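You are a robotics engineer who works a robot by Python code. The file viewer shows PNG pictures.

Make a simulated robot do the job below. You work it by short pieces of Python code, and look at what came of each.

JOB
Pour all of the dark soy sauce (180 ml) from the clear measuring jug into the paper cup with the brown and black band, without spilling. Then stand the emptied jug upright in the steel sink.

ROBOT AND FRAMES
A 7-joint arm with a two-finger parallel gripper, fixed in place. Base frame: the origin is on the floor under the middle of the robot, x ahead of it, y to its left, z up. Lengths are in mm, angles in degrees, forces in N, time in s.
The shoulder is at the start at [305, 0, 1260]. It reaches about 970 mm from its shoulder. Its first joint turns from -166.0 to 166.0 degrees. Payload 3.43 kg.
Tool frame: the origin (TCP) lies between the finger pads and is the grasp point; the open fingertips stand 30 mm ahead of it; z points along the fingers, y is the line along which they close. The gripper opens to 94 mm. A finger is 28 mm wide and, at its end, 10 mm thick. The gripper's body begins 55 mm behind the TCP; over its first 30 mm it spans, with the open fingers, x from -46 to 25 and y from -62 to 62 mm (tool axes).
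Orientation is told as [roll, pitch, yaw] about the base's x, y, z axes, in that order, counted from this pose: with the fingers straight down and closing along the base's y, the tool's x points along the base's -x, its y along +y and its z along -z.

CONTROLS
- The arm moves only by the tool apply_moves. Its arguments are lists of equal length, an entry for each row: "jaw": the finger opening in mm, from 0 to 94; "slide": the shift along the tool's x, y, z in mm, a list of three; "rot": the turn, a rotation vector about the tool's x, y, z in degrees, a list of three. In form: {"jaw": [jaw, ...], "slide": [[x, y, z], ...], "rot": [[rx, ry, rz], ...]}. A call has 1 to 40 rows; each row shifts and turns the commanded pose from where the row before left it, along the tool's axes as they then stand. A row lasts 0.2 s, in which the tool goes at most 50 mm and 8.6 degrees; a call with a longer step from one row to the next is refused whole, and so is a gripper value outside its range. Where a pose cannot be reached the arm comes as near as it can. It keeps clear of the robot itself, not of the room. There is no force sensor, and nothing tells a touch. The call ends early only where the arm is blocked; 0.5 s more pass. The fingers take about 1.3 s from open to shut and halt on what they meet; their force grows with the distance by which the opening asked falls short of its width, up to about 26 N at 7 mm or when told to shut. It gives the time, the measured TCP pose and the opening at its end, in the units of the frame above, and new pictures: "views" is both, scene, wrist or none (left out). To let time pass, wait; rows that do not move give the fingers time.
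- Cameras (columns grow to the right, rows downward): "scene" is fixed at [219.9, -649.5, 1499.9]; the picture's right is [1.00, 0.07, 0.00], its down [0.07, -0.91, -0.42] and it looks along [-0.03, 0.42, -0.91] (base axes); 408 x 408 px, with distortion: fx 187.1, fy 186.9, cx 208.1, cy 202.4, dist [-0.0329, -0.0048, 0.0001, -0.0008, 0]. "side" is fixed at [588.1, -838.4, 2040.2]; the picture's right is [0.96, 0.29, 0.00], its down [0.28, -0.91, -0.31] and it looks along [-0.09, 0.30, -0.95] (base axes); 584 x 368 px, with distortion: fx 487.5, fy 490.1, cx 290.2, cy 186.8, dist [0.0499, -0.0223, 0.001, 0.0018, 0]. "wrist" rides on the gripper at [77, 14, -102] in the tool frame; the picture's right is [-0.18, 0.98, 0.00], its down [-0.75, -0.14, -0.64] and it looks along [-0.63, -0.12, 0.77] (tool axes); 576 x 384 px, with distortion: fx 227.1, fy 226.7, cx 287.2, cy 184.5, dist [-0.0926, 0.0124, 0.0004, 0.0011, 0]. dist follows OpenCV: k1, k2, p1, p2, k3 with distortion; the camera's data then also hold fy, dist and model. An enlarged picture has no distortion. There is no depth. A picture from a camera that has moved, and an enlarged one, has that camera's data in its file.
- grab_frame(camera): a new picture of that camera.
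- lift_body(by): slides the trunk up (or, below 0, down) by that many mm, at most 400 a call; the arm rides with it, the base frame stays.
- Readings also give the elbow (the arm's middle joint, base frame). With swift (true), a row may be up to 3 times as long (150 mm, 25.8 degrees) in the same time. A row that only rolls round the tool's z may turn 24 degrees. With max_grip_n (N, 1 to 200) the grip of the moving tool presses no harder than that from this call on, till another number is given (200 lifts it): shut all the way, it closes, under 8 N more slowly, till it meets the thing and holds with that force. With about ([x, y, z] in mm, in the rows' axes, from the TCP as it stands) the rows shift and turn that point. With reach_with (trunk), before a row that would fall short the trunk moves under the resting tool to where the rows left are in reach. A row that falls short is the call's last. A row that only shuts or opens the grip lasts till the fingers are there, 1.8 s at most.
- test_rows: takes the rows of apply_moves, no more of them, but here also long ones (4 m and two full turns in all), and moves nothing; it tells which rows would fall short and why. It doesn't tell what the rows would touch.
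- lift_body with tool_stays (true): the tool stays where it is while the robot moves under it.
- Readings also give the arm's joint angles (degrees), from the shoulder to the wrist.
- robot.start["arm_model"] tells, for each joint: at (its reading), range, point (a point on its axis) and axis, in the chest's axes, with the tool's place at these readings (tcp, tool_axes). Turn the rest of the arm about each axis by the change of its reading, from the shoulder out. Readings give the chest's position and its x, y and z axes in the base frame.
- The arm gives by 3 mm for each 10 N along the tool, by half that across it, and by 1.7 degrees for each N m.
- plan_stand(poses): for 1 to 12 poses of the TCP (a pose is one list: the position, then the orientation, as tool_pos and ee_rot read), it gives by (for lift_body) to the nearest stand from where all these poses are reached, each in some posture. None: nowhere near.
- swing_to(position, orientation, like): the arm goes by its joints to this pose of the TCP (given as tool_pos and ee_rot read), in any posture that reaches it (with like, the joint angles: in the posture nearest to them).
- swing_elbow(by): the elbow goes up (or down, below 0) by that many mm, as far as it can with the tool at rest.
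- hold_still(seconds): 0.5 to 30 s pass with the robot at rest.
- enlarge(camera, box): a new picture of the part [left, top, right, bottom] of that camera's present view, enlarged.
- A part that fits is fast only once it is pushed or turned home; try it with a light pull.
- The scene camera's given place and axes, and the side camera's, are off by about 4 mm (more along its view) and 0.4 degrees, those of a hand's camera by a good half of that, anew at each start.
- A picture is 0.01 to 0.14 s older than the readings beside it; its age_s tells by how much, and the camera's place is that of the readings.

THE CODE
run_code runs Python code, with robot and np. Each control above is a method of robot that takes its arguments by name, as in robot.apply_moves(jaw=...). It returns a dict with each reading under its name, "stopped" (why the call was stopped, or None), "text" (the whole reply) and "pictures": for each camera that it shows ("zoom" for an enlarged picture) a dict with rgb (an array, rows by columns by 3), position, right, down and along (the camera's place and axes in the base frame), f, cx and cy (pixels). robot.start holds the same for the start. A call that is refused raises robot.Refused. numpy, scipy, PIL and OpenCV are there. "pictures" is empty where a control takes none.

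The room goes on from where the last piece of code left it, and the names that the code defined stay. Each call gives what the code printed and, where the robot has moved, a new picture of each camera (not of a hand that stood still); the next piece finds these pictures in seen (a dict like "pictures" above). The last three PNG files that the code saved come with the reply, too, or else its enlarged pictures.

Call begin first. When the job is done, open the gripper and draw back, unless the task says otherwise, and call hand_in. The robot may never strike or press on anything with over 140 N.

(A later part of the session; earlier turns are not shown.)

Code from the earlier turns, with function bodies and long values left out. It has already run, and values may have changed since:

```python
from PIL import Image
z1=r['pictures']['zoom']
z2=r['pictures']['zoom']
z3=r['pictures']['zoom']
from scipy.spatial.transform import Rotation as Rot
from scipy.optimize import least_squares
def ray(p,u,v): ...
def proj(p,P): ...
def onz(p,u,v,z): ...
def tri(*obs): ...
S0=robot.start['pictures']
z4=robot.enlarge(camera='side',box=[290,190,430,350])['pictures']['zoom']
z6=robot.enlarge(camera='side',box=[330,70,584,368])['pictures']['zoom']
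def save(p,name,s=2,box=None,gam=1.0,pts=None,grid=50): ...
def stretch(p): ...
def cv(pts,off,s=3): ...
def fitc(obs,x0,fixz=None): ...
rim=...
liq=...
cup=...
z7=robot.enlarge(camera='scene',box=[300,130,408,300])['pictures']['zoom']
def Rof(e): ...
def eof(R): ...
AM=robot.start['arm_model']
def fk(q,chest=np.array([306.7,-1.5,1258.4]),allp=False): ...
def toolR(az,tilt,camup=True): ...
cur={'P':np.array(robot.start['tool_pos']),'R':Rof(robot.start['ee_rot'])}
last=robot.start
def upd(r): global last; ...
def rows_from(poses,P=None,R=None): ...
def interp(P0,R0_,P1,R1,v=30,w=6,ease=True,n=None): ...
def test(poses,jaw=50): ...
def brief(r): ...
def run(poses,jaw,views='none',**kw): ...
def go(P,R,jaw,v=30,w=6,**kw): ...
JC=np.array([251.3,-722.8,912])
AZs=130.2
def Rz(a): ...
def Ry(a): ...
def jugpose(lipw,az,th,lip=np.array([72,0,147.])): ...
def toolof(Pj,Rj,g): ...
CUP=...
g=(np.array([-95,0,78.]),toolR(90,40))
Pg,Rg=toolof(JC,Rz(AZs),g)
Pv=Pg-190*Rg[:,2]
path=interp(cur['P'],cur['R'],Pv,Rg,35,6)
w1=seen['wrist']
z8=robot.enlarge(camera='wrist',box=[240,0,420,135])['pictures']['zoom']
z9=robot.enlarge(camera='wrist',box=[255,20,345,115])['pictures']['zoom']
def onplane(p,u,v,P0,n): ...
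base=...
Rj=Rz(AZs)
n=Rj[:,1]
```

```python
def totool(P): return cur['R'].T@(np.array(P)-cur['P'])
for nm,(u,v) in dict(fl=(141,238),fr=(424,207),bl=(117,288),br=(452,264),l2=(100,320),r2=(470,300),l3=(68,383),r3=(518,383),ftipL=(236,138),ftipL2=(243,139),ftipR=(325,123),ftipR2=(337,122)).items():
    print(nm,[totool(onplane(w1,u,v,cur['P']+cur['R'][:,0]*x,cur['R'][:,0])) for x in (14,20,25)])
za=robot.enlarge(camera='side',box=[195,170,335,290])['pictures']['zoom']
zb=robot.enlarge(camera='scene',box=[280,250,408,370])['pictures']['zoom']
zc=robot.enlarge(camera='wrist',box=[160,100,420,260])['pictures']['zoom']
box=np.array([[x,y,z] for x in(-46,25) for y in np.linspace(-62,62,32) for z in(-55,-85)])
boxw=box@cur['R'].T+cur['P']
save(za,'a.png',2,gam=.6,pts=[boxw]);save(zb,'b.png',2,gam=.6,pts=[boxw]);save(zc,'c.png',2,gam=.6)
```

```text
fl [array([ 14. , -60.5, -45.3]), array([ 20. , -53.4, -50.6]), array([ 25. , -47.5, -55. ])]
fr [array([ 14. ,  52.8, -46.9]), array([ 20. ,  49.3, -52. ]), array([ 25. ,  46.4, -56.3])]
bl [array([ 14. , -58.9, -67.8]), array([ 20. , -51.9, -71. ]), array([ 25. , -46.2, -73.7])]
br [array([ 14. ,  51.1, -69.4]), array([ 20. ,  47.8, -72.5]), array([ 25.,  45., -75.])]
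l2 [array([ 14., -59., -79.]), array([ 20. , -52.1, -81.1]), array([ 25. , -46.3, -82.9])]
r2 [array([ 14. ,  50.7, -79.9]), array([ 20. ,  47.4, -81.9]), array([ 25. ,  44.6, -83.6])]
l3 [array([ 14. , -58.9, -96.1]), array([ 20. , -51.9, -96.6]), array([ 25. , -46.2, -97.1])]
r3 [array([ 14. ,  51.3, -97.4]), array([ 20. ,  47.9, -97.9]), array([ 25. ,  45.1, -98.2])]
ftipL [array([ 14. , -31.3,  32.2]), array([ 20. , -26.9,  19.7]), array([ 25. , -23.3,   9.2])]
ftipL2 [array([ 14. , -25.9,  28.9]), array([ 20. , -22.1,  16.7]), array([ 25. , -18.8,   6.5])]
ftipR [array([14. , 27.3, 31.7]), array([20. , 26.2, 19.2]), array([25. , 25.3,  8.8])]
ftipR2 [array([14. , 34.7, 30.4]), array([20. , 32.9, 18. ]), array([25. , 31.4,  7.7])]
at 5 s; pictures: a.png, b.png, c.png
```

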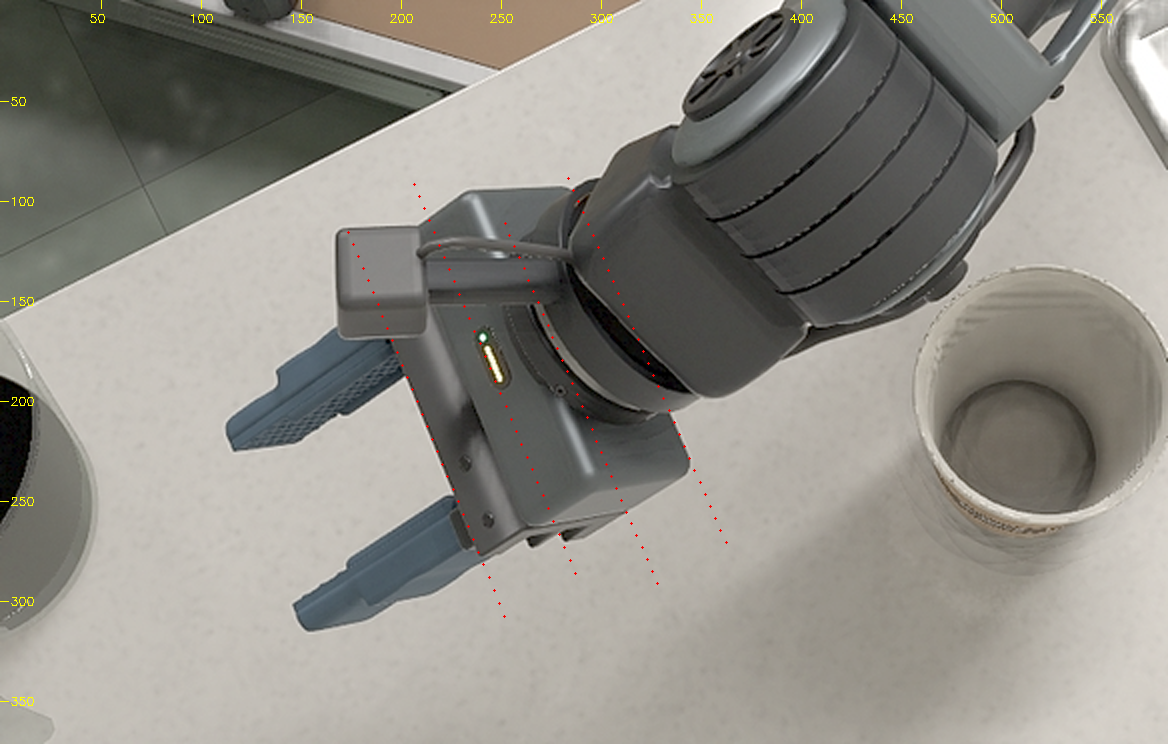

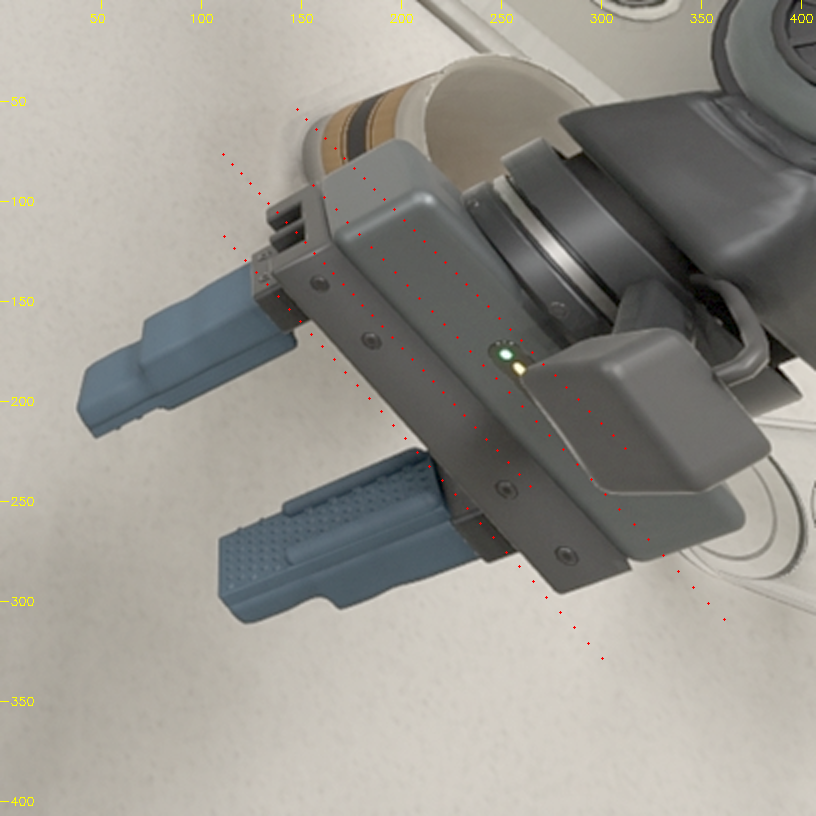

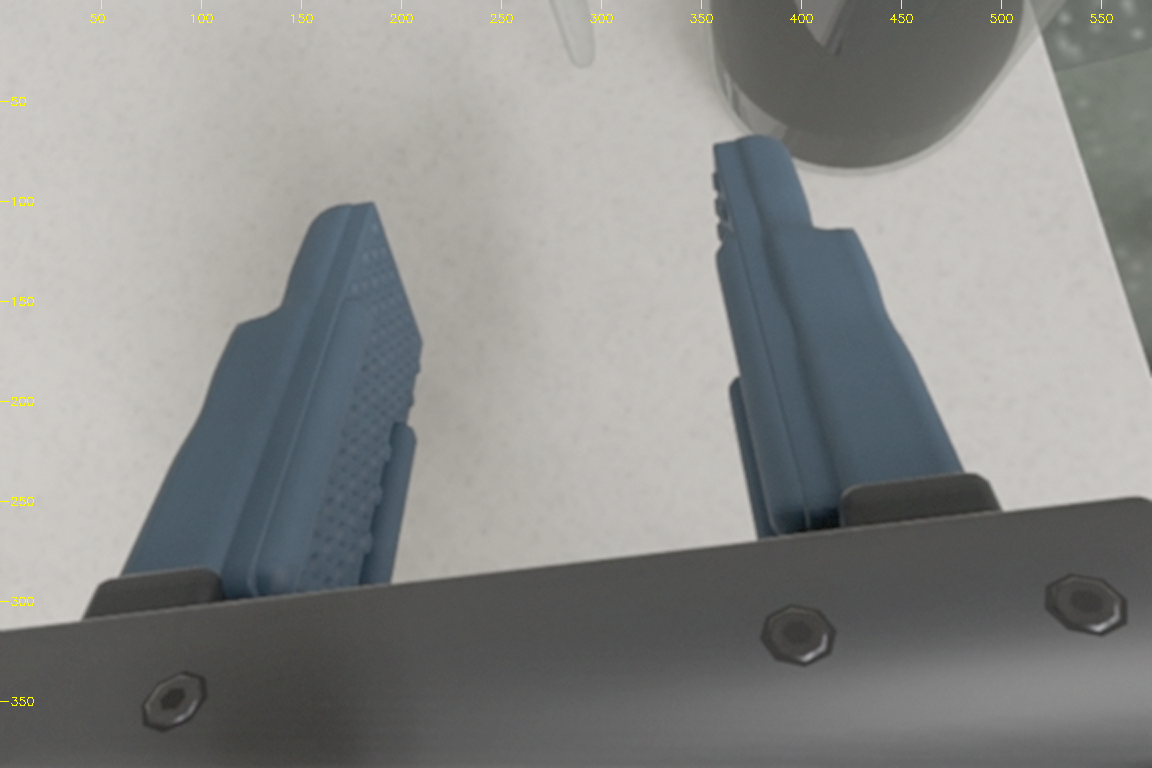

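```python
LO=np.array([r_[0] for r_ in AM['range']]);HI=np.array([r_[1] for r_ in AM['range']])
def ik(P,R,q0,chest=np.array([306.7,-1.5,1258.4]),wreg=.05):
    q0=np.clip(np.array(q0,float),LO+.01,HI-.01)
    def f(q):
        p,r=fk(q,chest);return np.r_[p-P,200*Rot.from_matrix(r.T@R).as_rotvec(),wreg*(q-q0),0.002*((q-(LO+HI)/2)/(HI-LO)*2)**5*100]
    s=least_squares(f,q0,bounds=(LO,HI),max_nfev=30);return s.x,np.linalg.norm(s.fun[:6])
def grasp(tilt,zg=96,d=9,slope=1.7):
    Rt=Ry(-slope)@toolR(90,tilt);bar=np.array([-97.3-(zg-80)*.03,0,zg]);return (bar-d*Rt[:,2],Rt)
qn=np.array(last['joint angles'])
for tilt in (38,):
  g=grasp(tilt)
  for az in (180,195,210,225,240):
    d=Rz(az)[:,0];q=qn;print('az',az)
    for th in (0,30,60,75,90,105,115):
        P,R=toolof(*jugpose(CUP-15*d+[0,0,25+max(0,60-th)*2],az,th),g)
        q,e=ik(P,R,q);pts=fk(q,allp=True)[2];print(' ',th,q,round(e,1),'elbow',pts[3],'wrist',pts[5])
```

```text
az 180
  0 [  9.6  72.6  63.7  73.4 100.1  58.9  16.4] 0.0 elbow [ 683.6  -99.9 1155.9] wrist [ 808.7 -421.9 1254.8]
  30 [  6.8  74.5  69.1  86.1 125.7  54.4  14.1] 0.0 elbow [ 690.2  -82.7 1165.7] wrist [ 745.1 -421.9 1270.8]
  60 [  6.1  71.7  74.3 100.7 158.4  57.9  11.1] 0.0 elbow [ 685.1  -78.6 1143.9] wrist [ 651.9 -421.9 1244.8]
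  75 [  7.3 102.9 101.9 106.5 164.   56.7 -22.2] 12.0 elbow [ 691.6  -88.2 1342.1] wrist [ 601.9 -425.6 1257.2]
  90 [ 22.2 124.  124.8 111.1 164.   67.  -41.9] 26.4 elbow [ 613.7 -160.7 1466.8] wrist [ 538.  -438.  1251.2]
  105 [ 30.7 124.  128.7 113.7 164.   82.5 -35.4] 41.5 elbow [ 588.5 -203.6 1465. ] wrist [ 478.9 -449.5 1227. ]
  115 [ 46.9 124.  146.4 111.7 164.   97.  -42.5] 48.5 elbow [ 529.8 -272.1 1458.3] wrist [ 445.9 -463.2 1165.8]
az 195
  0 [  4.8  64.2  58.9  90.7 122.8  66.2  -6.4] 0.1 elbow [ 672.9  -64.5 1103.1] wrist [ 758.7 -378.8 1254.7]
  30 [  4.1  69.6  66.9  98.5 143.7  68.7  -4.1] 0.0 elbow [ 684.7  -63.3 1133.7] wrist [ 697.1 -395.3 1270.8]
  60 [  5.   82.5  85.8 106.9 164.   73.3 -13.1] 0.1 elbow [ 700.1  -74.  1210.4] wrist [ 607.2 -419.4 1244.9]
  75 [ 11.3 105.1 105.5 110.  164.   76.7 -30.9] 0.2 elbow [ 681.8 -113.8 1354.9] wrist [ 558.9 -432.3 1242.8]
  90 [ 22.5 117.7 120.7 111.9 164.   84.1 -37.8] 0.1 elbow [ 630.3 -171.4 1429.4] wrist [ 512.9 -444.7 1227.7]
  105 [ 35.4 123.2 134.3 112.6 164.   92.6 -38.2] 0.0 elbow [ 575.9 -226.7 1457.8] wrist [ 472.1 -455.6 1200.9]
  115 [ 43.9 124.  142.6 112.  164.   98.5 -36.2] 1.1 elbow [ 541.7 -260.9 1459.6] wrist [ 448.5 -462.6 1177.2]
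az 210
  0 [  0.2  61.3  62.  104.8 138.4  74.6 -27.8] 0.1 elbow [ 667.3  -36.4 1082.5] wrist [ 699.2 -350.1 1254.7]
  30 [  1.9  71.1  71.5 108.2 153.3  82.9 -22.7] 0.0 elbow [ 689.   -49.9 1141. ] wrist [ 644.  -382.  1270.7]
  60 [  8.1  86.7  89.6 110.2 164.   92.3 -25.1] 0.0 elbow [ 698.   -95.4 1237.4] wrist [ 563.4 -428.5 1244.8]
  75 [ 14.7  97.1  98.5 109.9 164.   98.3 -25.5] 0.0 elbow [ 682.8 -139.1 1304.2] wrist [ 520.1 -453.5 1242.6]
  90 [ 23.  104.9 107.9 108.5 164.  104.  -23.6] 0.0 elbow [ 651.8 -187.9 1351.8] wrist [ 478.8 -477.3 1227.7]
  105 [ 32.7 110.1 118.6 106.2 164.  108.7 -20.4] 0.0 elbow [ 610.2 -236.9 1381.2] wrist [ 442.2 -498.4 1200.9]
  115 [ 39.7 112.3 126.3 104.2 164.  111.2 -17.6] 0.0 elbow [ 578.8 -268.  1391.2] wrist [ 421.8 -510.2 1177.3]
az 225
  0 [ -2.3  62.4  68.1 115.8 149.6  86.3 -48.8] 0.3 elbow [ 670.4  -22.2 1086.6] wrist [ 634.4 -337.8 1254.7]
  30 [  2.4  75.7  77.2 114.9 156.3  99.2 -40.8] 0.0 elbow [ 695.9  -55.1 1169. ] wrist [ 589.2 -382.8 1270.7]
  60 [ 13.1  87.   89.8 110.5 162.9 111.4 -32.2] 0.0 elbow [ 688.2 -129.4 1238.8] wrist [ 523.3 -448.7 1244.7]
  75 [ 20.8  97.8  99.4 106.8 158.1 115.  -30.9] 0.0 elbow [ 665.3 -178.4 1308.7] wrist [ 488.1 -484.  1242.6]
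  90 [ 31.8 109.5 114.4 102.2 149.1 115.  -31.8] 0.1 elbow [ 613.6 -233.5 1379.2] wrist [ 454.3 -517.7 1227.7]
  105 [ 43.9 114.6 128.4  97.  144.7 115.  -27.4] 0.0 elbow [ 555.4 -282.9 1405.7] wrist [ 424.5 -547.5 1200.9]
  115 [ 51.4 115.3 137.   93.4 143.7 115.  -22.7] 0.0 elbow [ 519.  -310.9 1406.6] wrist [ 407.8 -564.3 1177.3]
az 240
  0 [ -0.3  65.3  73.1 123.2 156.6 102.3 -67.7] 0.3 elbow [ 676.3  -35.9 1102. ] wrist [ 568.5 -342.7 1254.7]
  30 [  6.2  83.   83.3 118.  151.  115.  -60.9] 0.0 elbow [ 699.1  -82.2 1215.6] wrist [ 536.5 -397.8 1270.7]
  60 [ 22.4 107.7 108.2 107.7 132.4 115.  -62.6] 0.1 elbow [ 649.2 -182.1 1371.1] wrist [ 490.  -478.4 1244.8]
  75 [ 33.8 115.5 119.8 100.8 125.6 115.  -55.3] 0.0 elbow [ 595.5 -235.2 1415.8] wrist [ 465.  -521.7 1242.6]
  90 [ 45.9 118.7 132.4  93.2 122.3 115.  -44.9] 0.0 elbow [ 538.9 -283.  1430.5] wrist [ 441.1 -563.  1227.7]
  105 [ 57.  117.9 144.   85.2 122.2 115.  -32.6] 0.0 elbow [ 487.7 -323.6 1420.7] wrist [ 420.  -599.6 1200.9]
  115 [ 61.  115.4 147.   80.5 126.2 115.  -22.3] 6.5 elbow [ 470.1 -340.9 1403.1] wrist [ 408.6 -618.1 1182.8]
at 5 s; pictures: none, as the robot has not moved
```

```python
import time
AX=np.array(AM['axis']);AX/=np.linalg.norm(AX,axis=1)[:,None];PT=np.array(AM['point']);TA=np.array(AM['tool_axes']).T
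U,_,Vt=np.linalg.svd(TA);TA=U@Vt
def skew(a): return np.array([[0,-a[2],a[1]],[a[2],0,-a[0]],[-a[1],a[0],0]])
KS=[skew(a) for a in AX]
def fkb(Q,ch):
    N=len(Q);R=np.tile(np.eye(3),(N,1,1));t=np.zeros((N,3));ps=[];ax=[]
    for i in range(7):
        ps.append(R@PT[i]+t+ch);ax.append(R@AX[i]);a=np.radians(Q[:,i]-AM['at'][i])[:,None,None]
        Ri=np.eye(3)+np.sin(a)*KS[i]+(1-np.cos(a))*(KS[i]@KS[i])
        t=np.einsum('nij,nj->ni',R,PT[i]-Ri@PT[i])+t;R=R@Ri
    return R@np.array(AM['tcp'])+t+ch,R@TA,np.stack(ps,1),np.stack(ax,1)
Q3=np.arange(20,146,5.)
def family(P,R,dz=0,flip=False):
    ch=np.array([306.7,-1.5,1258.4+dz])
    Q=np.tile([20,85,0,95,120,70,0.],(len(Q3),1));Q[:,2]=Q3;Q[:,1]=Q3*.6+35
    idx=[0,1,3,4,5,6]
    for it in range(40):
        p,r,ps,ax=fkb(Q,ch)
        e=np.c_[P-p,200*Rot.from_matrix(R@r.transpose(0,2,1)).as_rotvec()]
        if np.abs(e).max()<.1: break
        J=np.concatenate([np.cross(ax,p[:,None]-ps),200*ax],2).transpose(0,2,1)[:,:,idx]
        dq=np.degrees(np.linalg.solve(J.transpose(0,2,1)@J+25*np.eye(6),(J.transpose(0,2,1)@e[...,None]))[...,0])
        dq*=np.minimum(1,20/np.abs(dq).max(1))[:,None];Q[:,idx]+=dq
    neg=Q[:,5]<0
    Q[neg,4]+=180;Q[neg,5]*=-1;Q[neg,6]+=180
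    Q=(Q+180)%360-180
    m=np.minimum(Q-LO,HI-Q).min(1);m[np.linalg.norm(e,axis=1)>2]=-99
    m[(Q[:,4]<0)&(m>-99)]=-50
    return Q,m,ps
t0=time.time()
for tilt in (10,20,30,38):
  g=grasp(tilt)
  for dz in (-120,0,110):
    s=''
    for az in (150,165,180,195,210,225,240):
        d=Rz(az)[:,0];ms=[]
        for th in (0,60,85,112):
            P,R=toolof(*jugpose(CUP-15*d+[0,0,25+max(0,60-th)*2],az,th),g)
            Q,m,ps=family(P,R,dz);ms.append(m.max())
        s+=f' az{az}:{min(ms):.0f}'
    print(tilt,dz,s)
print(time.time()-t0)
```

```text
10 -120  az150:-99 az165:39 az180:15 az195:-7 az210:-2 az225:-2 az240:6
10 0  az150:-99 az165:38 az180:16 az195:-12 az210:-14 az225:-50 az240:1
10 110  az150:-99 az165:42 az180:22 az195:-12 az210:-50 az225:-50 az240:-7
20 -120  az150:-99 az165:24 az180:-1 az195:-8 az210:-0 az225:5 az240:2
20 0  az150:-99 az165:27 az180:-2 az195:-50 az210:-4 az225:-3 az240:4
20 110  az150:-99 az165:35 az180:2 az195:-50 az210:-12 az225:-50 az240:1
30 -120  az150:-99 az165:7 az180:-50 az195:-5 az210:2 az225:4 az240:-1
30 0  az150:-99 az165:9 az180:-50 az195:-5 az210:3 az225:5 az240:2
30 110  az150:-99 az165:18 az180:-50 az195:-14 az210:2 az225:-1 az240:0
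38 -120  az150:-99 az165:-7 az180:-11 az195:-2 az210:2 az225:1 az240:-3
38 0  az150:-99 az165:-7 az180:-15 az195:-0 az210:6 az225:3 az240:-2
38 110  az150:-99 az165:-2 az180:-50 az195:-7 az210:4 az225:1 az240:-4
2.5823349952697754
at 5 s; pictures: none, as the robot has not moved
```

```python
g=grasp(25)
for dz in (0,100):
  for az in (155,162,168):
    d=Rz(az)[:,0];print('dz',dz,'az',az)
    for th in (0,30,60,85,112):
        P,R=toolof(*jugpose(CUP-15*d+[0,0,25+max(0,60-th)*2],az,th),g)
        Q,m,ps=family(P,R,dz);i=m.argmax();ok=Q3[m>5]
        print('  ',th,Q[i],round(m[i]),(ok.min(),ok.max()) if len(ok) else None,'elb',ps[i,3],'wr',ps[i,5])
Pg,Rg=toolof(JC,Rz(AZs),g)
for az in (158,165,172):
    d=Rz(az)[:,0]
    path=[(Pg-110*Rg[:,2],Rg),(Pg,Rg),(Pg+[0,0,160],Rg),toolof(*jugpose(CUP-25*d+[0,0,180],az,0),g)]
    for th in (30,60,90,115): path.append(toolof(*jugpose(CUP-15*d+[0,0,25+max(0,60-th)*2],az,th),g))
    test(path)
gl=[(z4,cv([(430,800),(560,657),(703,800),(575,940),(470,690),(665,705),(660,905),(470,900)],(160,30)))]
zg_=robot.enlarge(camera='side',box=[480,150,584,340])['pictures']['zoom']
print('glass base',fitc([(z4,cv([(403,810),(440,905),(520,928),(625,830),(520,703)],(160,30)))],[750,-720,912,35],912))
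for z in (980,1000,1020,1040): print(z,fitc(gl,[750,-720,z,40],z))
```

```text
dz 0 az 155
   0 [ 27.7  92.6 115.   31.4   0.1  58.1  84.8] 29 (np.float64(20.0), np.float64(115.0)) elb [ 645.8 -219.  1262.2] wr [ 871.9 -494.  1213.5]
   30 [27.6 66.3 35.  54.8 97.9 62.  77.8] 53 (np.float64(20.0), np.float64(110.0)) elb [ 633.3 -197.1 1127.4] wr [ 833.1 -475.9 1234.4]
   60 [ 14.7  62.9  55.   78.7 101.1  40.7  84.6] 61 (np.float64(20.0), np.float64(100.0)) elb [ 654.2 -124.7 1096.8] wr [ 762.7 -443.1 1223.1]
   85 [  9.   59.7  60.   96.4 118.6  31.9  86.2] 45 (np.float64(20.0), np.float64(85.0)) elb [ 653.3  -89.6 1073.4] wr [ 693.5 -410.8 1229.3]
   112 [ 16.3  40.4  45.  110.6 127.3  36.5 117.8] 36 (np.float64(20.0), np.float64(75.0)) elb [ 568.7 -106.1  971.2] wr [ 623.8 -378.3 1199.2]
dz 0 az 162
   0 [19.  75.7 65.  49.5 65.7 55.8 56.8] 48 (np.float64(20.0), np.float64(110.0)) elb [ 666.8 -162.2 1176.6] wr [ 858.2 -464.  1213.5]
   30 [ 20.2  65.   45.   65.3 100.   54.7  65.6] 59 (np.float64(20.0), np.float64(110.0)) elb [ 649.3 -156.7 1114.8] wr [ 817.5 -450.8 1234.4]
   60 [  7.2  69.7  70.   85.3 111.   29.9  62.5] 53 (np.float64(20.0), np.float64(100.0)) elb [ 680.3  -84.7 1133.1] wr [ 743.7 -426.8 1223.1]
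   85 [ 16.7  49.2  45.  101.  134.5  43.4  84.4] 30 (np.float64(20.0), np.float64(80.0)) elb [ 607.1 -119.8 1017.9] wr [ 671.1 -403.2 1229.3]
   112 [ 36.5  31.9  20.  113.7 139.4  46.4 122.5] 25 (np.float64(20.0), np.float64(65.0)) elb [ 493.8 -156.4  937.3] wr [ 597.9 -379.4 1199.2]
dz 0 az 168
   0 [17.9 66.7 50.  60.4 88.7 58.7 44. ] 56 (np.float64(20.0), np.float64(110.0)) elb [ 657.8 -145.5 1124.1] wr [ 843.7 -439.8 1213.5]
   30 [ 13.5  66.2  55.   73.1 103.   47.8  53.2] 58 (np.float64(20.0), np.float64(110.0)) elb [ 665.  -119.8 1117.8] wr [ 801.8 -430.9 1234.4]
   60 [  5.5  68.2  70.   90.4 127.2  32.5  46.9] 37 (np.float64(20.0), np.float64(95.0)) elb [ 679.1  -72.9 1122.7] wr [ 725.9 -414.8 1223.1]
   85 [ 27.1  42.2  30.  104.4 145.5  51.4  86.6] 19 (np.float64(20.0), np.float64(75.0)) elb [ 559.8 -152.5  984.3] wr [ 651.2 -398.9 1229.3]
   112 [ 38.7  30.9  20.  115.6 151.3  45.8 115.3] 13 (np.float64(20.0), np.float64(45.0)) elb [ 483.2 -159.9  933.1] wr [ 576.  -382.9 1199.2]
dz 100 az 155
   0 [ 34.2  80.7 105.   14.9   9.6  63.7  90.6] 13 (np.float64(20.0), np.float64(110.0)) elb [ 598.1 -268.  1280. ] wr [ 870.5 -492.9 1213.9]
   30 [ 34.   57.5  20.   50.3 107.2  63.7  89.4] 48 (np.float64(20.0), np.float64(110.0)) elb [ 595.9 -212.7 1174.6] wr [ 833.1 -475.9 1234.4]
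   60 [13.5 56.6 60.  75.  95.4 34.2 96.4] 67 (np.float64(20.0), np.float64(100.0)) elb [ 635.  -114.3 1154.6] wr [ 762.8 -443.1 1223.1]
   85 [  6.9  51.5  65.   93.2 114.2  25.2  99. ] 50 (np.float64(20.0), np.float64(90.0)) elb [ 624.3  -74.9 1122.1] wr [ 693.5 -410.8 1229.3]
   112 [  6.4  35.8  60.  106.3 118.6  24.1 130.4] 41 (np.float64(20.0), np.float64(80.0)) elb [ 551.7  -62.1 1044.6] wr [ 623.8 -378.3 1199.2]
dz 100 az 162
   0 [ 20.2  83.2 105.   42.8  14.1  43.9  84.1] 41 (np.float64(20.0), np.float64(110.0)) elb [ 666.6 -173.3 1302.2] wr [ 858.3 -464.  1213.5]
   30 [ 23.   56.1  40.   61.5 102.3  52.8  76.1] 59 (np.float64(20.0), np.float64(110.0)) elb [ 618.9 -160.6 1160.4] wr [ 817.5 -450.8 1234.4]
   60 [  5.7  66.2  80.   81.7 107.8  18.7  68.1] 56 (np.float64(20.0), np.float64(100.0)) elb [ 671.1  -75.4 1203.8] wr [ 743.7 -426.8 1223.1]
   85 [ 22.9  35.4  35.   97.8 131.3  41.2 103.7] 33 (np.float64(20.0), np.float64(80.0)) elb [ 536.  -122.4 1050.4] wr [ 671.1 -403.2 1229.3]
   112 [ 36.2  22.   20.  109.2 130.4  37.6 138.5] 34 (np.float64(20.0), np.float64(70.0)) elb [ 447.3 -120.8 1000.3] wr [ 597.9 -379.4 1199.2]
dz 100 az 168
   0 [13.7 69.6 75.  55.1 63.1 43.4 58.5] 53 (np.float64(20.0), np.float64(110.0)) elb [ 666.7 -127.5 1229.4] wr [ 843.7 -439.8 1213.5]
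   30 [12.6 60.  60.  69.6 99.8 40.6 62.1] 64 (np.float64(20.0), np.float64(110.0)) elb [ 648.  -111.6 1175.4] wr [ 801.8 -430.9 1234.4]
   60 [  9.3  51.   60.   86.9 128.   33.8  66.5] 36 (np.float64(20.0), np.float64(95.0)) elb [ 621.   -86.5 1121.5] wr [ 725.9 -414.8 1223.1]
   85 [ 34.1  30.5  20.  101.3 142.3  45.2 102.7] 22 (np.float64(20.0), np.float64(70.0)) elb [ 493.3 -144.  1031.3] wr [ 651.2 -398.9 1229.3]
   112 [ 38.3  20.8  20.  111.2 143.7  34.9 129. ] 20 (np.float64(20.0), np.float64(55.0)) elb [ 436.5 -121.1  996.4] wr [ 576.  -382.9 1199.2]
every row is in reach
every row is in reach
every row is in reach
glass base (array([ 754. , -724.3,  911.3,   35.2]), 0.8)
980 (array([ 757.7, -721.3,  990.9,   41.1]), 0.48)
1000 (array([ 754.5, -723.5, 1000. ,   40.3]), 0.47)
1020 (array([ 751.3, -725.7, 1020. ,   39.5]), 0.46)
1040 (array([ 748.1, -727.9, -431.1,   38.7]), 0.46)
at 5 s; pictures: scene, wrist, side, 027_zoom.png
```

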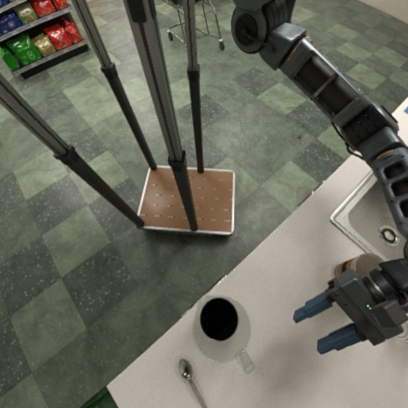

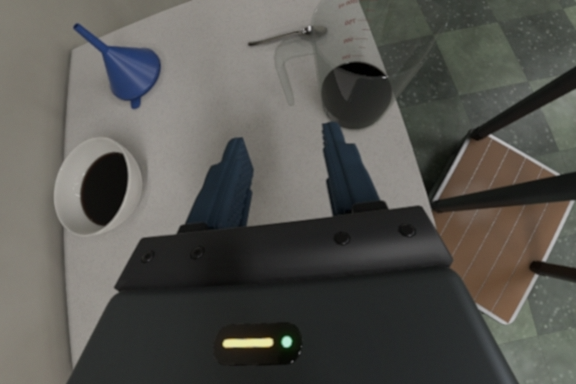

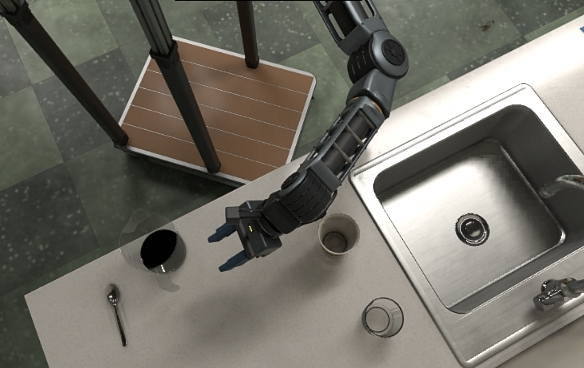

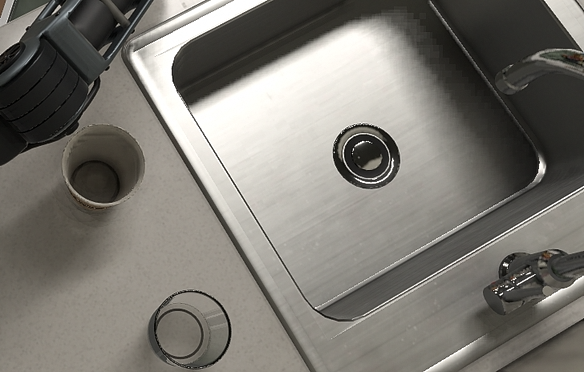

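```python
for z in (1050,1150,1250): print(onz(zg_,505,82,z))
R1=toolR(-75,35)
r=go([560,-560,1230],R1,32,views='wrist');wA=r['pictures']['wrist']
zA=robot.enlarge(camera='wrist',box=[200,20,400,200])['pictures']['zoom']
R2=toolR(-20,10)
p=interp(cur['P'],cur['R'],np.array([760,-420,1290.]),R2);test(p,32)
r=run(p,32,views='wrist');wB=r['pictures']['wrist']
save(wA,'a.png',2);save(zA,'b.png',2);save(wB,'c.png',2)
```

```text
[1006.  -382.8 1050. ]
[ 963.8 -428.8 1150. ]
[ 921.6 -474.8 1250. ]
t 8.6 pos [559.1, -559.3, 1229.6] rot [0.4, 55.0, 105.0] w 32.0 q [12.8, 77.5, 66.1, 118.4, 131.9, 79.6, -46.7] elb [682.8, -122.0, 1191.4] stopped None
every row is in reach
t 12.3 pos [760.3, -419.5, 1290.9] rot [-0.8, 80.0, 159.6] w 32.0 q [-2.9, 98.6, 84.8, 121.0, 160.1, 98.7, -91.3] elb [705.6, -20.8, 1322.3] stopped None
at 12 s; pictures: scene, wrist, side, a.png, b.png, c.png
```

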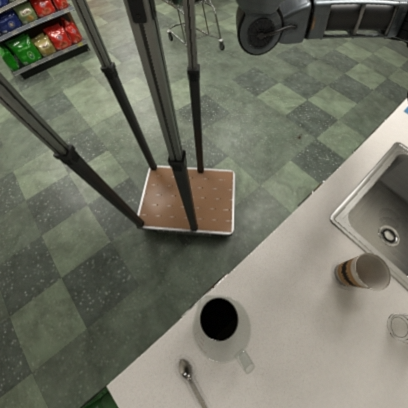

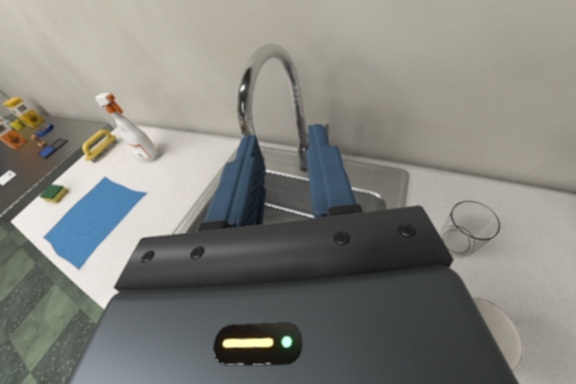

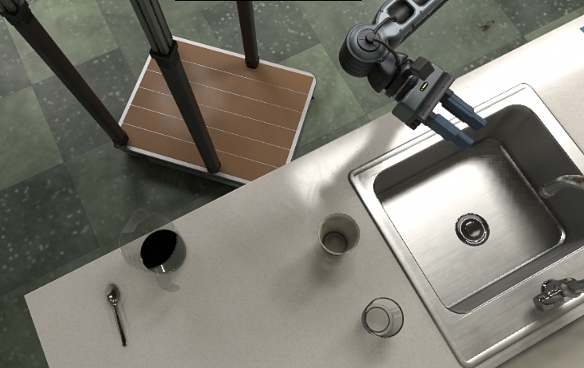

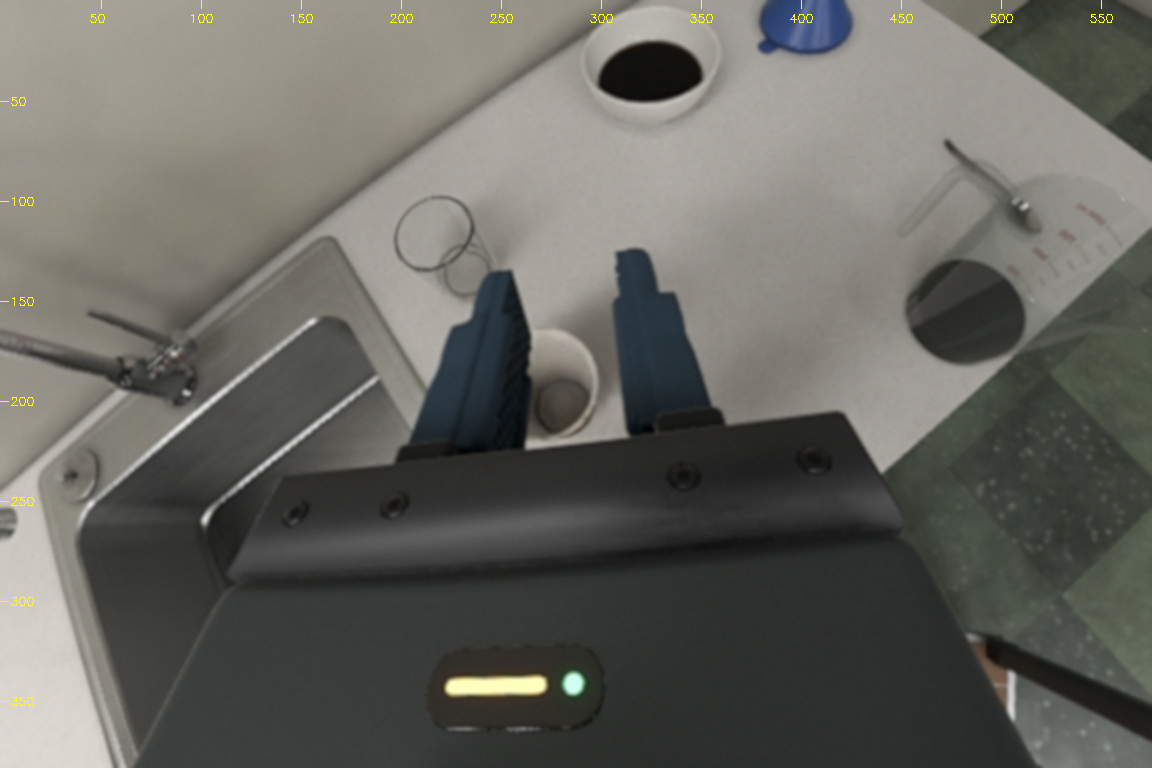

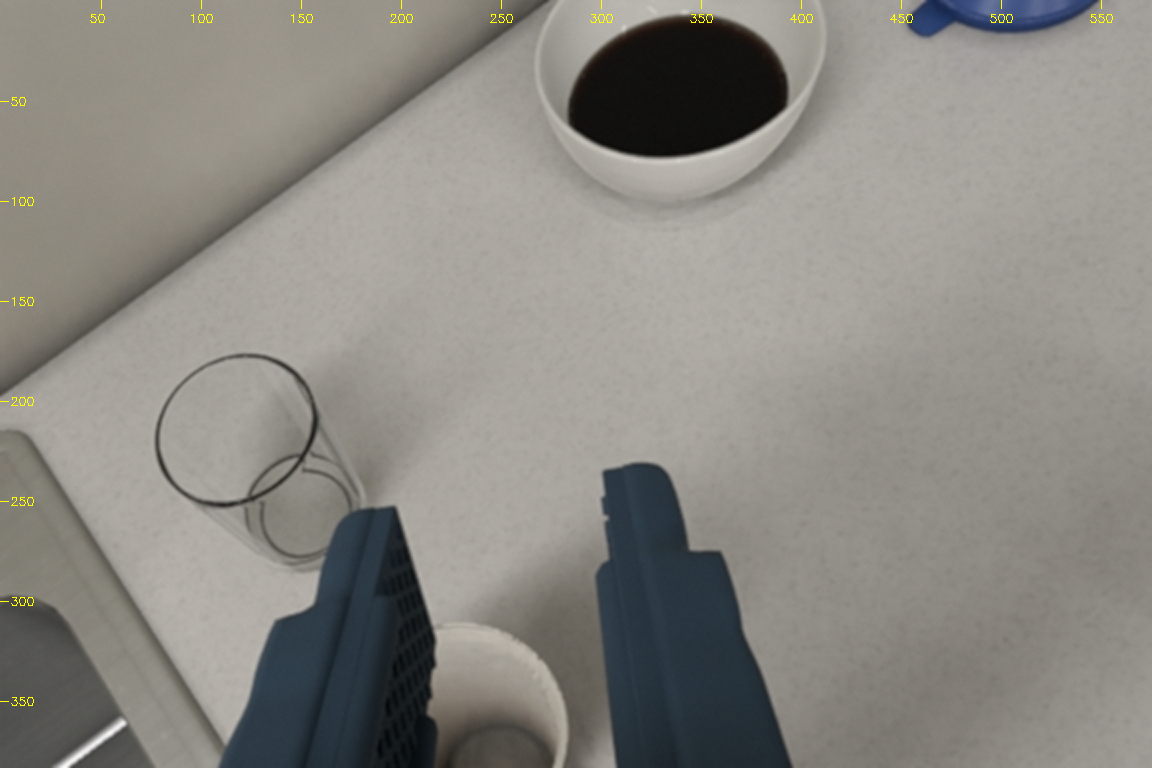

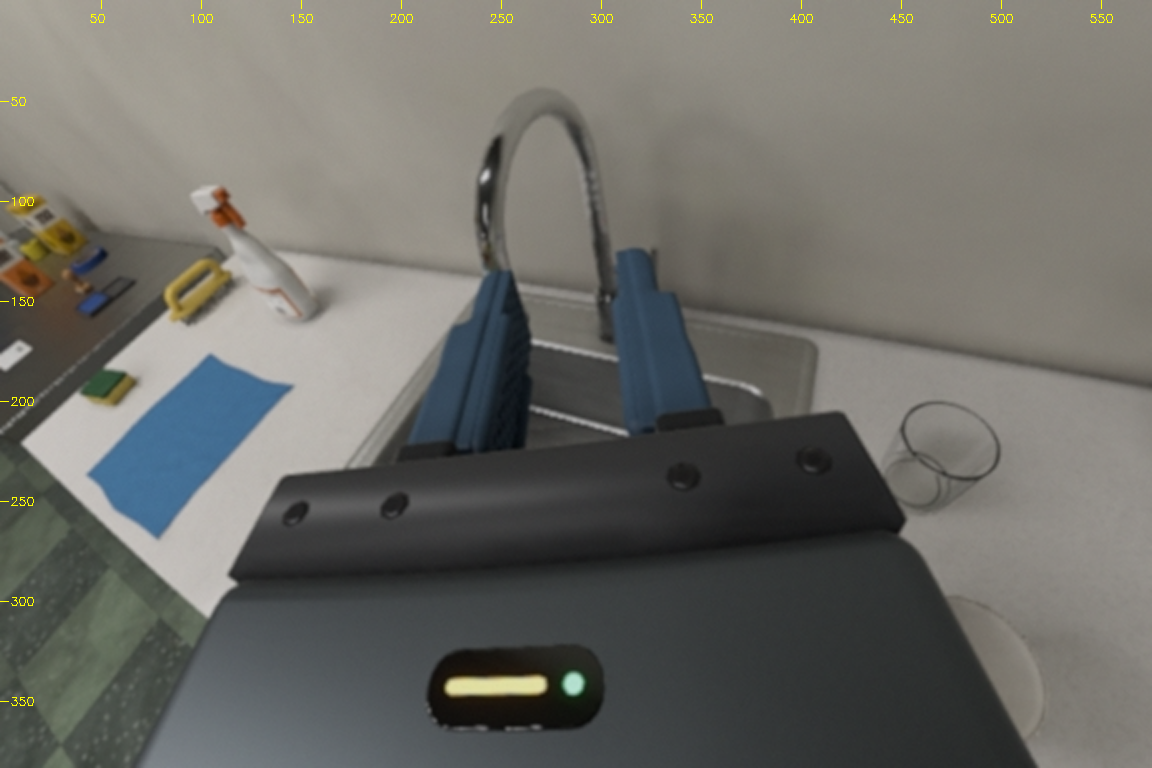

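```python
uu=np.array([1,1,0])/2**.5;vv=np.array([1,-1,0])/2**.5
def uv(P): return np.array([P@uu,P@vv,P[2]])
def xy(u,v,z): return uu*u+vv*v+np.array([0,0,z])
X=tri((wB,246,135),(zg_,508,84));print('tip',X,uv(X[0]))
X=tri((wB,303,168),(zg_,515,265),(wA,89,195));print('base',X,uv(X[0]))
for a,b in ((273,50),(250,70),(243,100),(296,80)): print(uv(onplane(wB,a,b,xy(392,0,0),uu)))
r=go([700,-370,1200],toolR(-45,50),94,views='wrist');wC=r['pictures']['wrist']
r=go([560,-450,1140],toolR(-75,45),94,views='wrist');wD=r['pictures']['wrist']
def circ(c,R,n=60): a=np.linspace(0,2*np.pi,n,endpoint=False);return np.array(c)+R*np.c_[np.cos(a),np.sin(a),0*a]
c=proj(wD,CUP)[0];print(c)
zD=robot.enlarge(camera='wrist',box=[int(c[0]-75),max(0,int(c[1]-55)),int(c[0]+75),int(c[1]+65)])['pictures']['zoom']
save(wC,'a.png',2);save(zD,'b.png',2,pts=[circ(CUP,45)])
```

```text
tip (array([ 966.2, -424.3, 1174. ]), [16.5, 16.5]) [ 383.2  983.3 1174. ]
base (array([1105.9, -538.3,  919.1]), [7.7, 3.1, 7.7]) [ 401.3 1162.6  919.1]
[ 392.  1106.9 1258. ]
[ 392.  1031.1 1259.8]
[ 392.   994.5 1233.4]
[ 392.  1172.4 1172.7]
t 15.3 pos [701.1, -369.5, 1200.5] rot [0.0, 40.4, 135.0] w 94.1 q [-15.3, 96.0, 77.6, 125.9, 115.1, 80.3, -68.0] elb [701.2, 68.4, 1309.5] stopped None
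t 17.7 pos [557.5, -448.5, 1140.1] rot [0.4, 44.9, 105.2] w 94.1 q [-4.8, 88.3, 85.5, 133.1, 125.6, 68.4, -59.3] elb [709.8, -3.7, 1259.0] stopped None
[261.6  60.4]
at 18 s; pictures: scene, wrist, side, a.png, b.png
```

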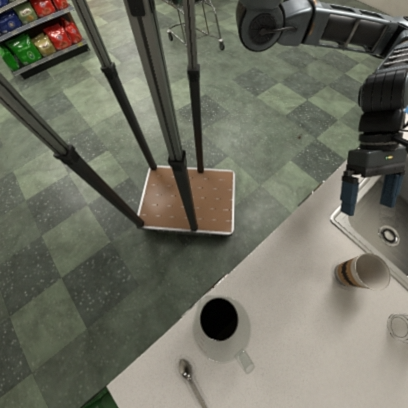

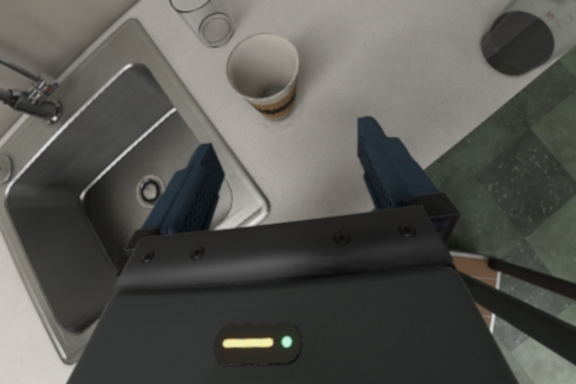

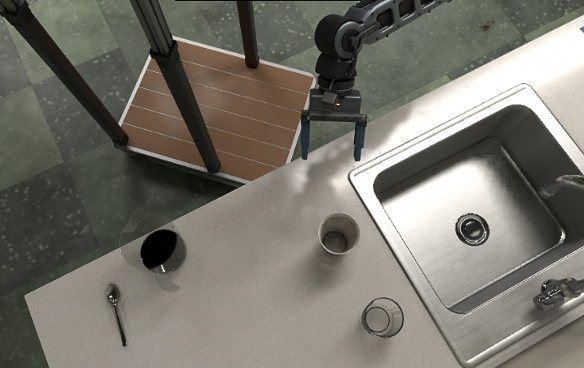

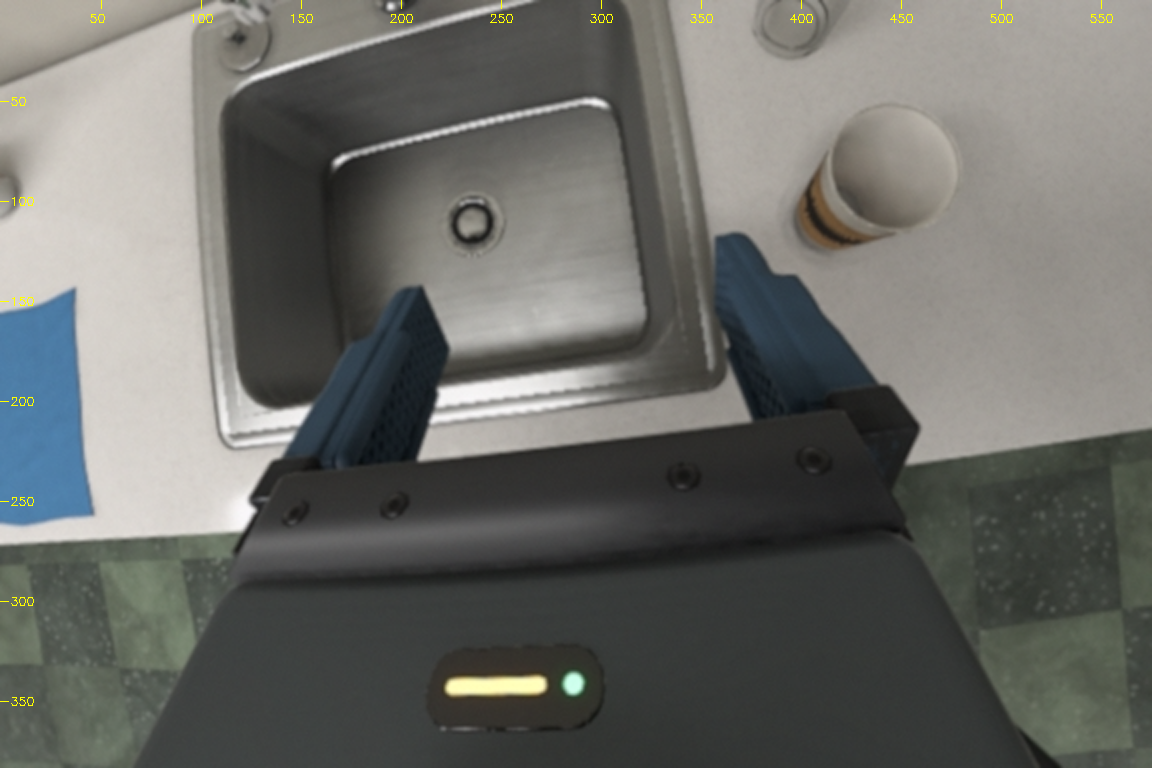

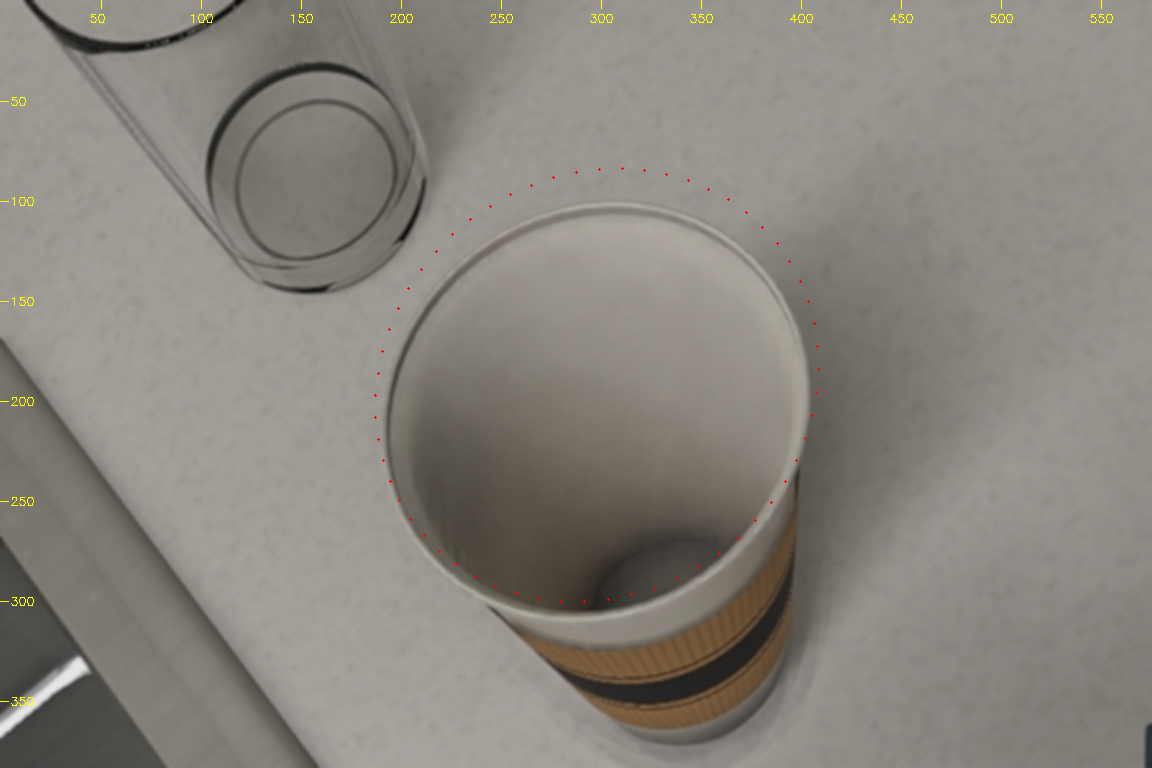

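```python
cupw=[(zD,cv([(386,430),(415,320),(490,240),(610,202),(720,228),(785,295),(810,390),(785,495),(700,585),(580,619),(490,603),(415,530)],(0,0),2)),
(wC,cv([(890,103),(935,118),(961,165),(945,210),(895,236),(845,212),(826,170),(845,123)],(0,0),2)),
(wA,cv([(545,328),(580,341),(599,380),(590,415),(560,436)],(0,0),2)),
(wB,cv([(960,597),(1015,630),(1044,690),(1035,732)],(0,0),2))]
print('wrist only',fitc(cupw,[620,-590,1026,44]));print('all',fitc(cupw+cup,[620,-590,1026,44]))
X=tri((wC,236,112),(wD,150,190),(z6,446,199),(z7,283,251));print('drain',X,uv(X[0]))
X=tri((wC,236,112),(wD,150,190));print('drain',X,uv(X[0]))
X=tri((wC,166,82),(wD,83,193),(z6,557,210),(z7,404,232),(wA,102,260));print('floor back right corner',X,uv(X[0]))
for nm,pp,z in (('floor',[(300,51),(307,57),(323,158),(315,172),(225,182),(230,65),(166,85),(172,170)],755),('top',[(111,60),(120,190),(135,203),(230,190),(330,178),(338,165),(315,20),(200,18)],915),('drain',[(222,112),(251,112),(236,96),(236,127)],755)):
    print(nm,[uv(onz(wC,a,b,z)) for a,b in pp])
print('ridge',uv(tri((wC,361,187),(wD,270,210),(z6,291,131),(z7,137,208))[0]))
```

```text
wrist only (array([ 622.2, -589.6, 1019.8,   44.7]), 1.58)
all (array([ 622.2, -588.3, 1022.8,   44.7]), 2.0)
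drain (array([ 964.5, -407.6,  753.8]), [3.2, 4.9, 1.6, 2.8]) [393.8 970.2 753.8]
drain (array([ 972.9, -408.1,  737.1]), [2.8, 2.8]) [399.4 976.5 737.1]
floor back right corner (array([1192.7, -362.6,  755.2]), [5.2, 13.7, 2.2, 7.3, 1.4]) [ 587.  1099.8  755.2]
floor [array([ 204.4, 1098.1,  755. ]), array([ 189. , 1077.9,  755. ]), array([187.9, 810.1, 755. ]), array([212.6, 778.2, 755. ]), array([450. , 786.8, 755. ]), array([ 395.9, 1100.7,  755. ]), array([ 592.3, 1088.2,  755. ]), array([600.7, 842.4, 755. ])]
top [array([ 622.3, 1086.7,  915. ]), array([625.3, 793.3, 915. ]), array([591.1, 761.1, 915. ]), array([377.6, 759.3, 915. ]), array([189.3, 755. , 915. ]), array([171.9, 776.1, 915. ]), array([ 171.1, 1057.4,  915. ]), array([ 399.3, 1121.1,  915. ])]
drain [array([433.7, 974.7, 755. ]), array([354.6, 959.2, 755. ]), array([ 389.6, 1010.4,  755. ]), array([400.2, 926.9, 755. ])]
ridge [137.2 725.  920.9]
at 18 s; pictures: none, as the robot has not moved
```

```python
CUP=np.array([622.,-589,1022])
JC=np.array([251.1,-723.0,912])
g=grasp(25,zg=94,d=5)
Pg,Rg=toolof(JC,Rz(AZs),g);print(Pg,eof(Rg))
Pa=Pg-90*Rg[:,2]
p=interp(cur['P'],cur['R'],Pa+[0,0,80],Rg,35,6);p+=interp(Pa+[0,0,80],Rg,Pa,Rg,20)
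test(p,34);r=run(p,34,views='wrist')
def jugpts(Pj,Rj):
    bar=[[-97.3-(z-80)*.03+dx,dy,z] for z in np.arange(38,125,4) for dx,dy in((5.5,0),(-5.5,0))]
    L=[circ([0,0,145.5],59.8,80),circ([0,0,0],49.4,60),np.array(bar),np.array([[71.5,0,145.5]])]
    return [l@Rj.T+Pj for l in L]
zE=robot.enlarge(camera='wrist',box=[180,0,480,200])['pictures']['zoom']
save(stretch(zE),'a.png',2,pts=jugpts(JC,Rz(AZs)))
```

```text
[ 317.7 -794.8 1008.1] [ 4.  64.9 43.8]
every row is in reach
t 23.7 pos [382.4, -745.4, 1044.4] rot [3.6, 64.8, 43.4] w 34.2 q [39.8, 67.7, 74.4, 67.5, 68.0, 47.1, 54.1] elb [568.2, -271.1, 1123.2] stopped None
at 24 s; pictures: scene, wrist, side, a.png
```

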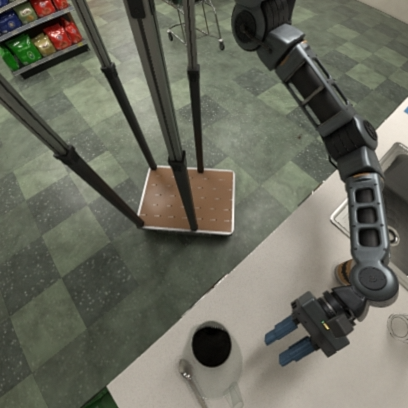

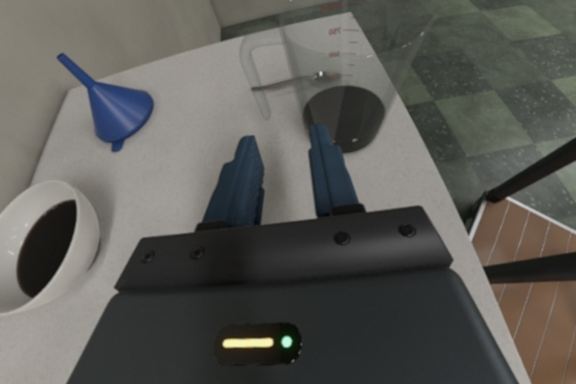

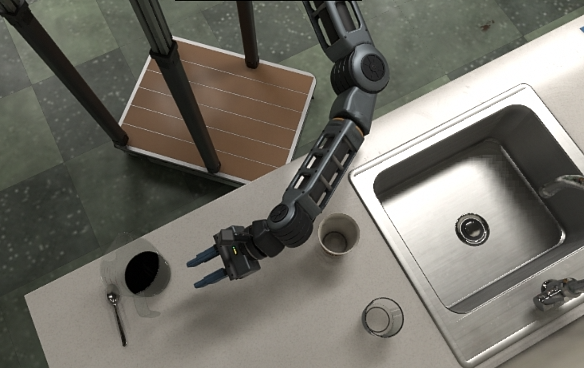

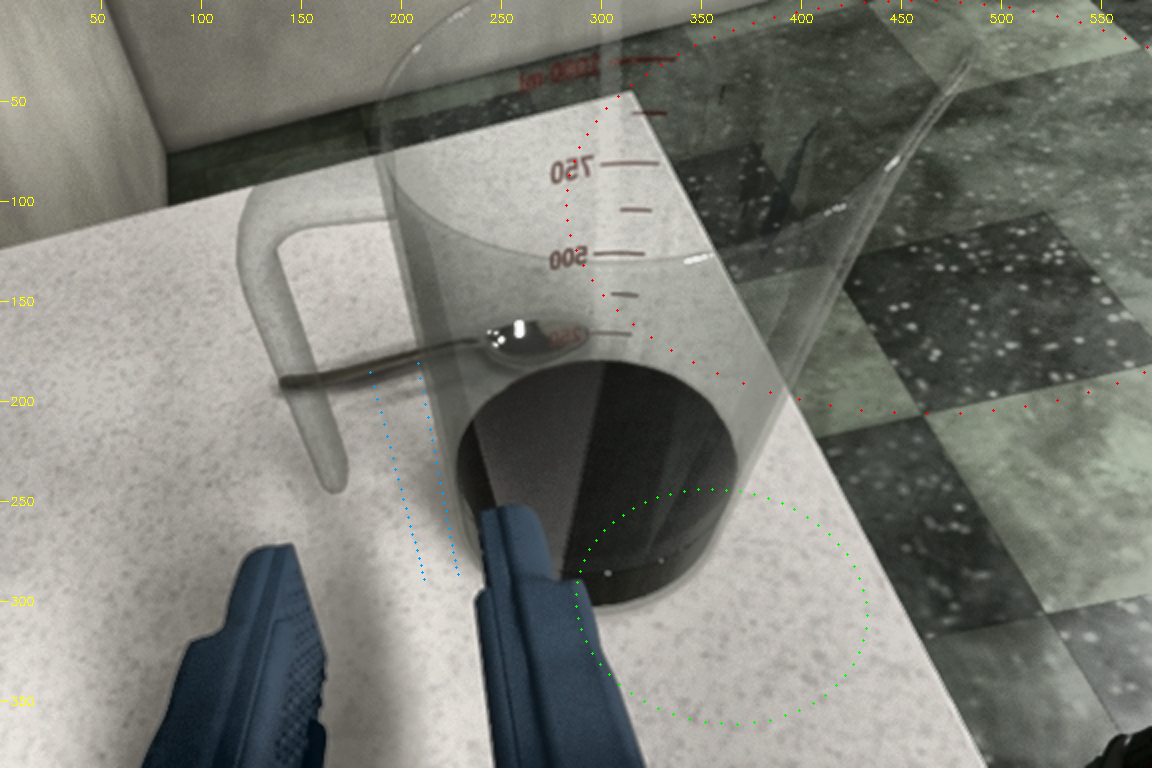

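```python
print(last['text'])
print('planned min horizontal TCP distance to old jug axis',min(np.linalg.norm((P-JC)[:2]) for P,R in p))
s1=robot.grab_frame(camera='side')['pictures']['side']
y1=robot.enlarge(camera='side',box=[80,220,200,340])['pictures']['zoom']
y2=robot.enlarge(camera='scene',box=[160,298,270,408])['pictures']['zoom']
y3=zE
save(stretch(y1),'a.png',3,[130,20,440,340])
save(stretch(y2),'b.png',3,[50,40,350,408])
d=np.abs(s1['rgb'].astype(int)-S0['side']['rgb'].astype(int)).clip(0,80)*3
Image.fromarray(d.astype(np.uint8)).resize((1168,736)).save('c.png')
```

```text
t: 23.7
tool_pos: [382.4, -745.4, 1044.4]
ee_rot: [3.6, 64.8, 43.4]
gripper_width: 34.2
joint angles: [39.8, 67.7, 74.4, 67.5, 68.0, 47.1, 54.1]
elbow: [568.2, -271.1, 1123.2]
joints allow a turn about the tool's z of: [120.0, -290.0]
trunk travel left (down, up): [-382.0, 108.0]
chest position: [307.4, -1.3, 1262.8]
chest axes: [[1.0, 0.0, -0.0014], [0.0, 1.0, 0.0009], [0.0014, -0.0009, 1.0]]
planned min horizontal TCP distance to old jug axis 131.13533966081323
at 26 s; pictures: a.png, b.png, c.png
```

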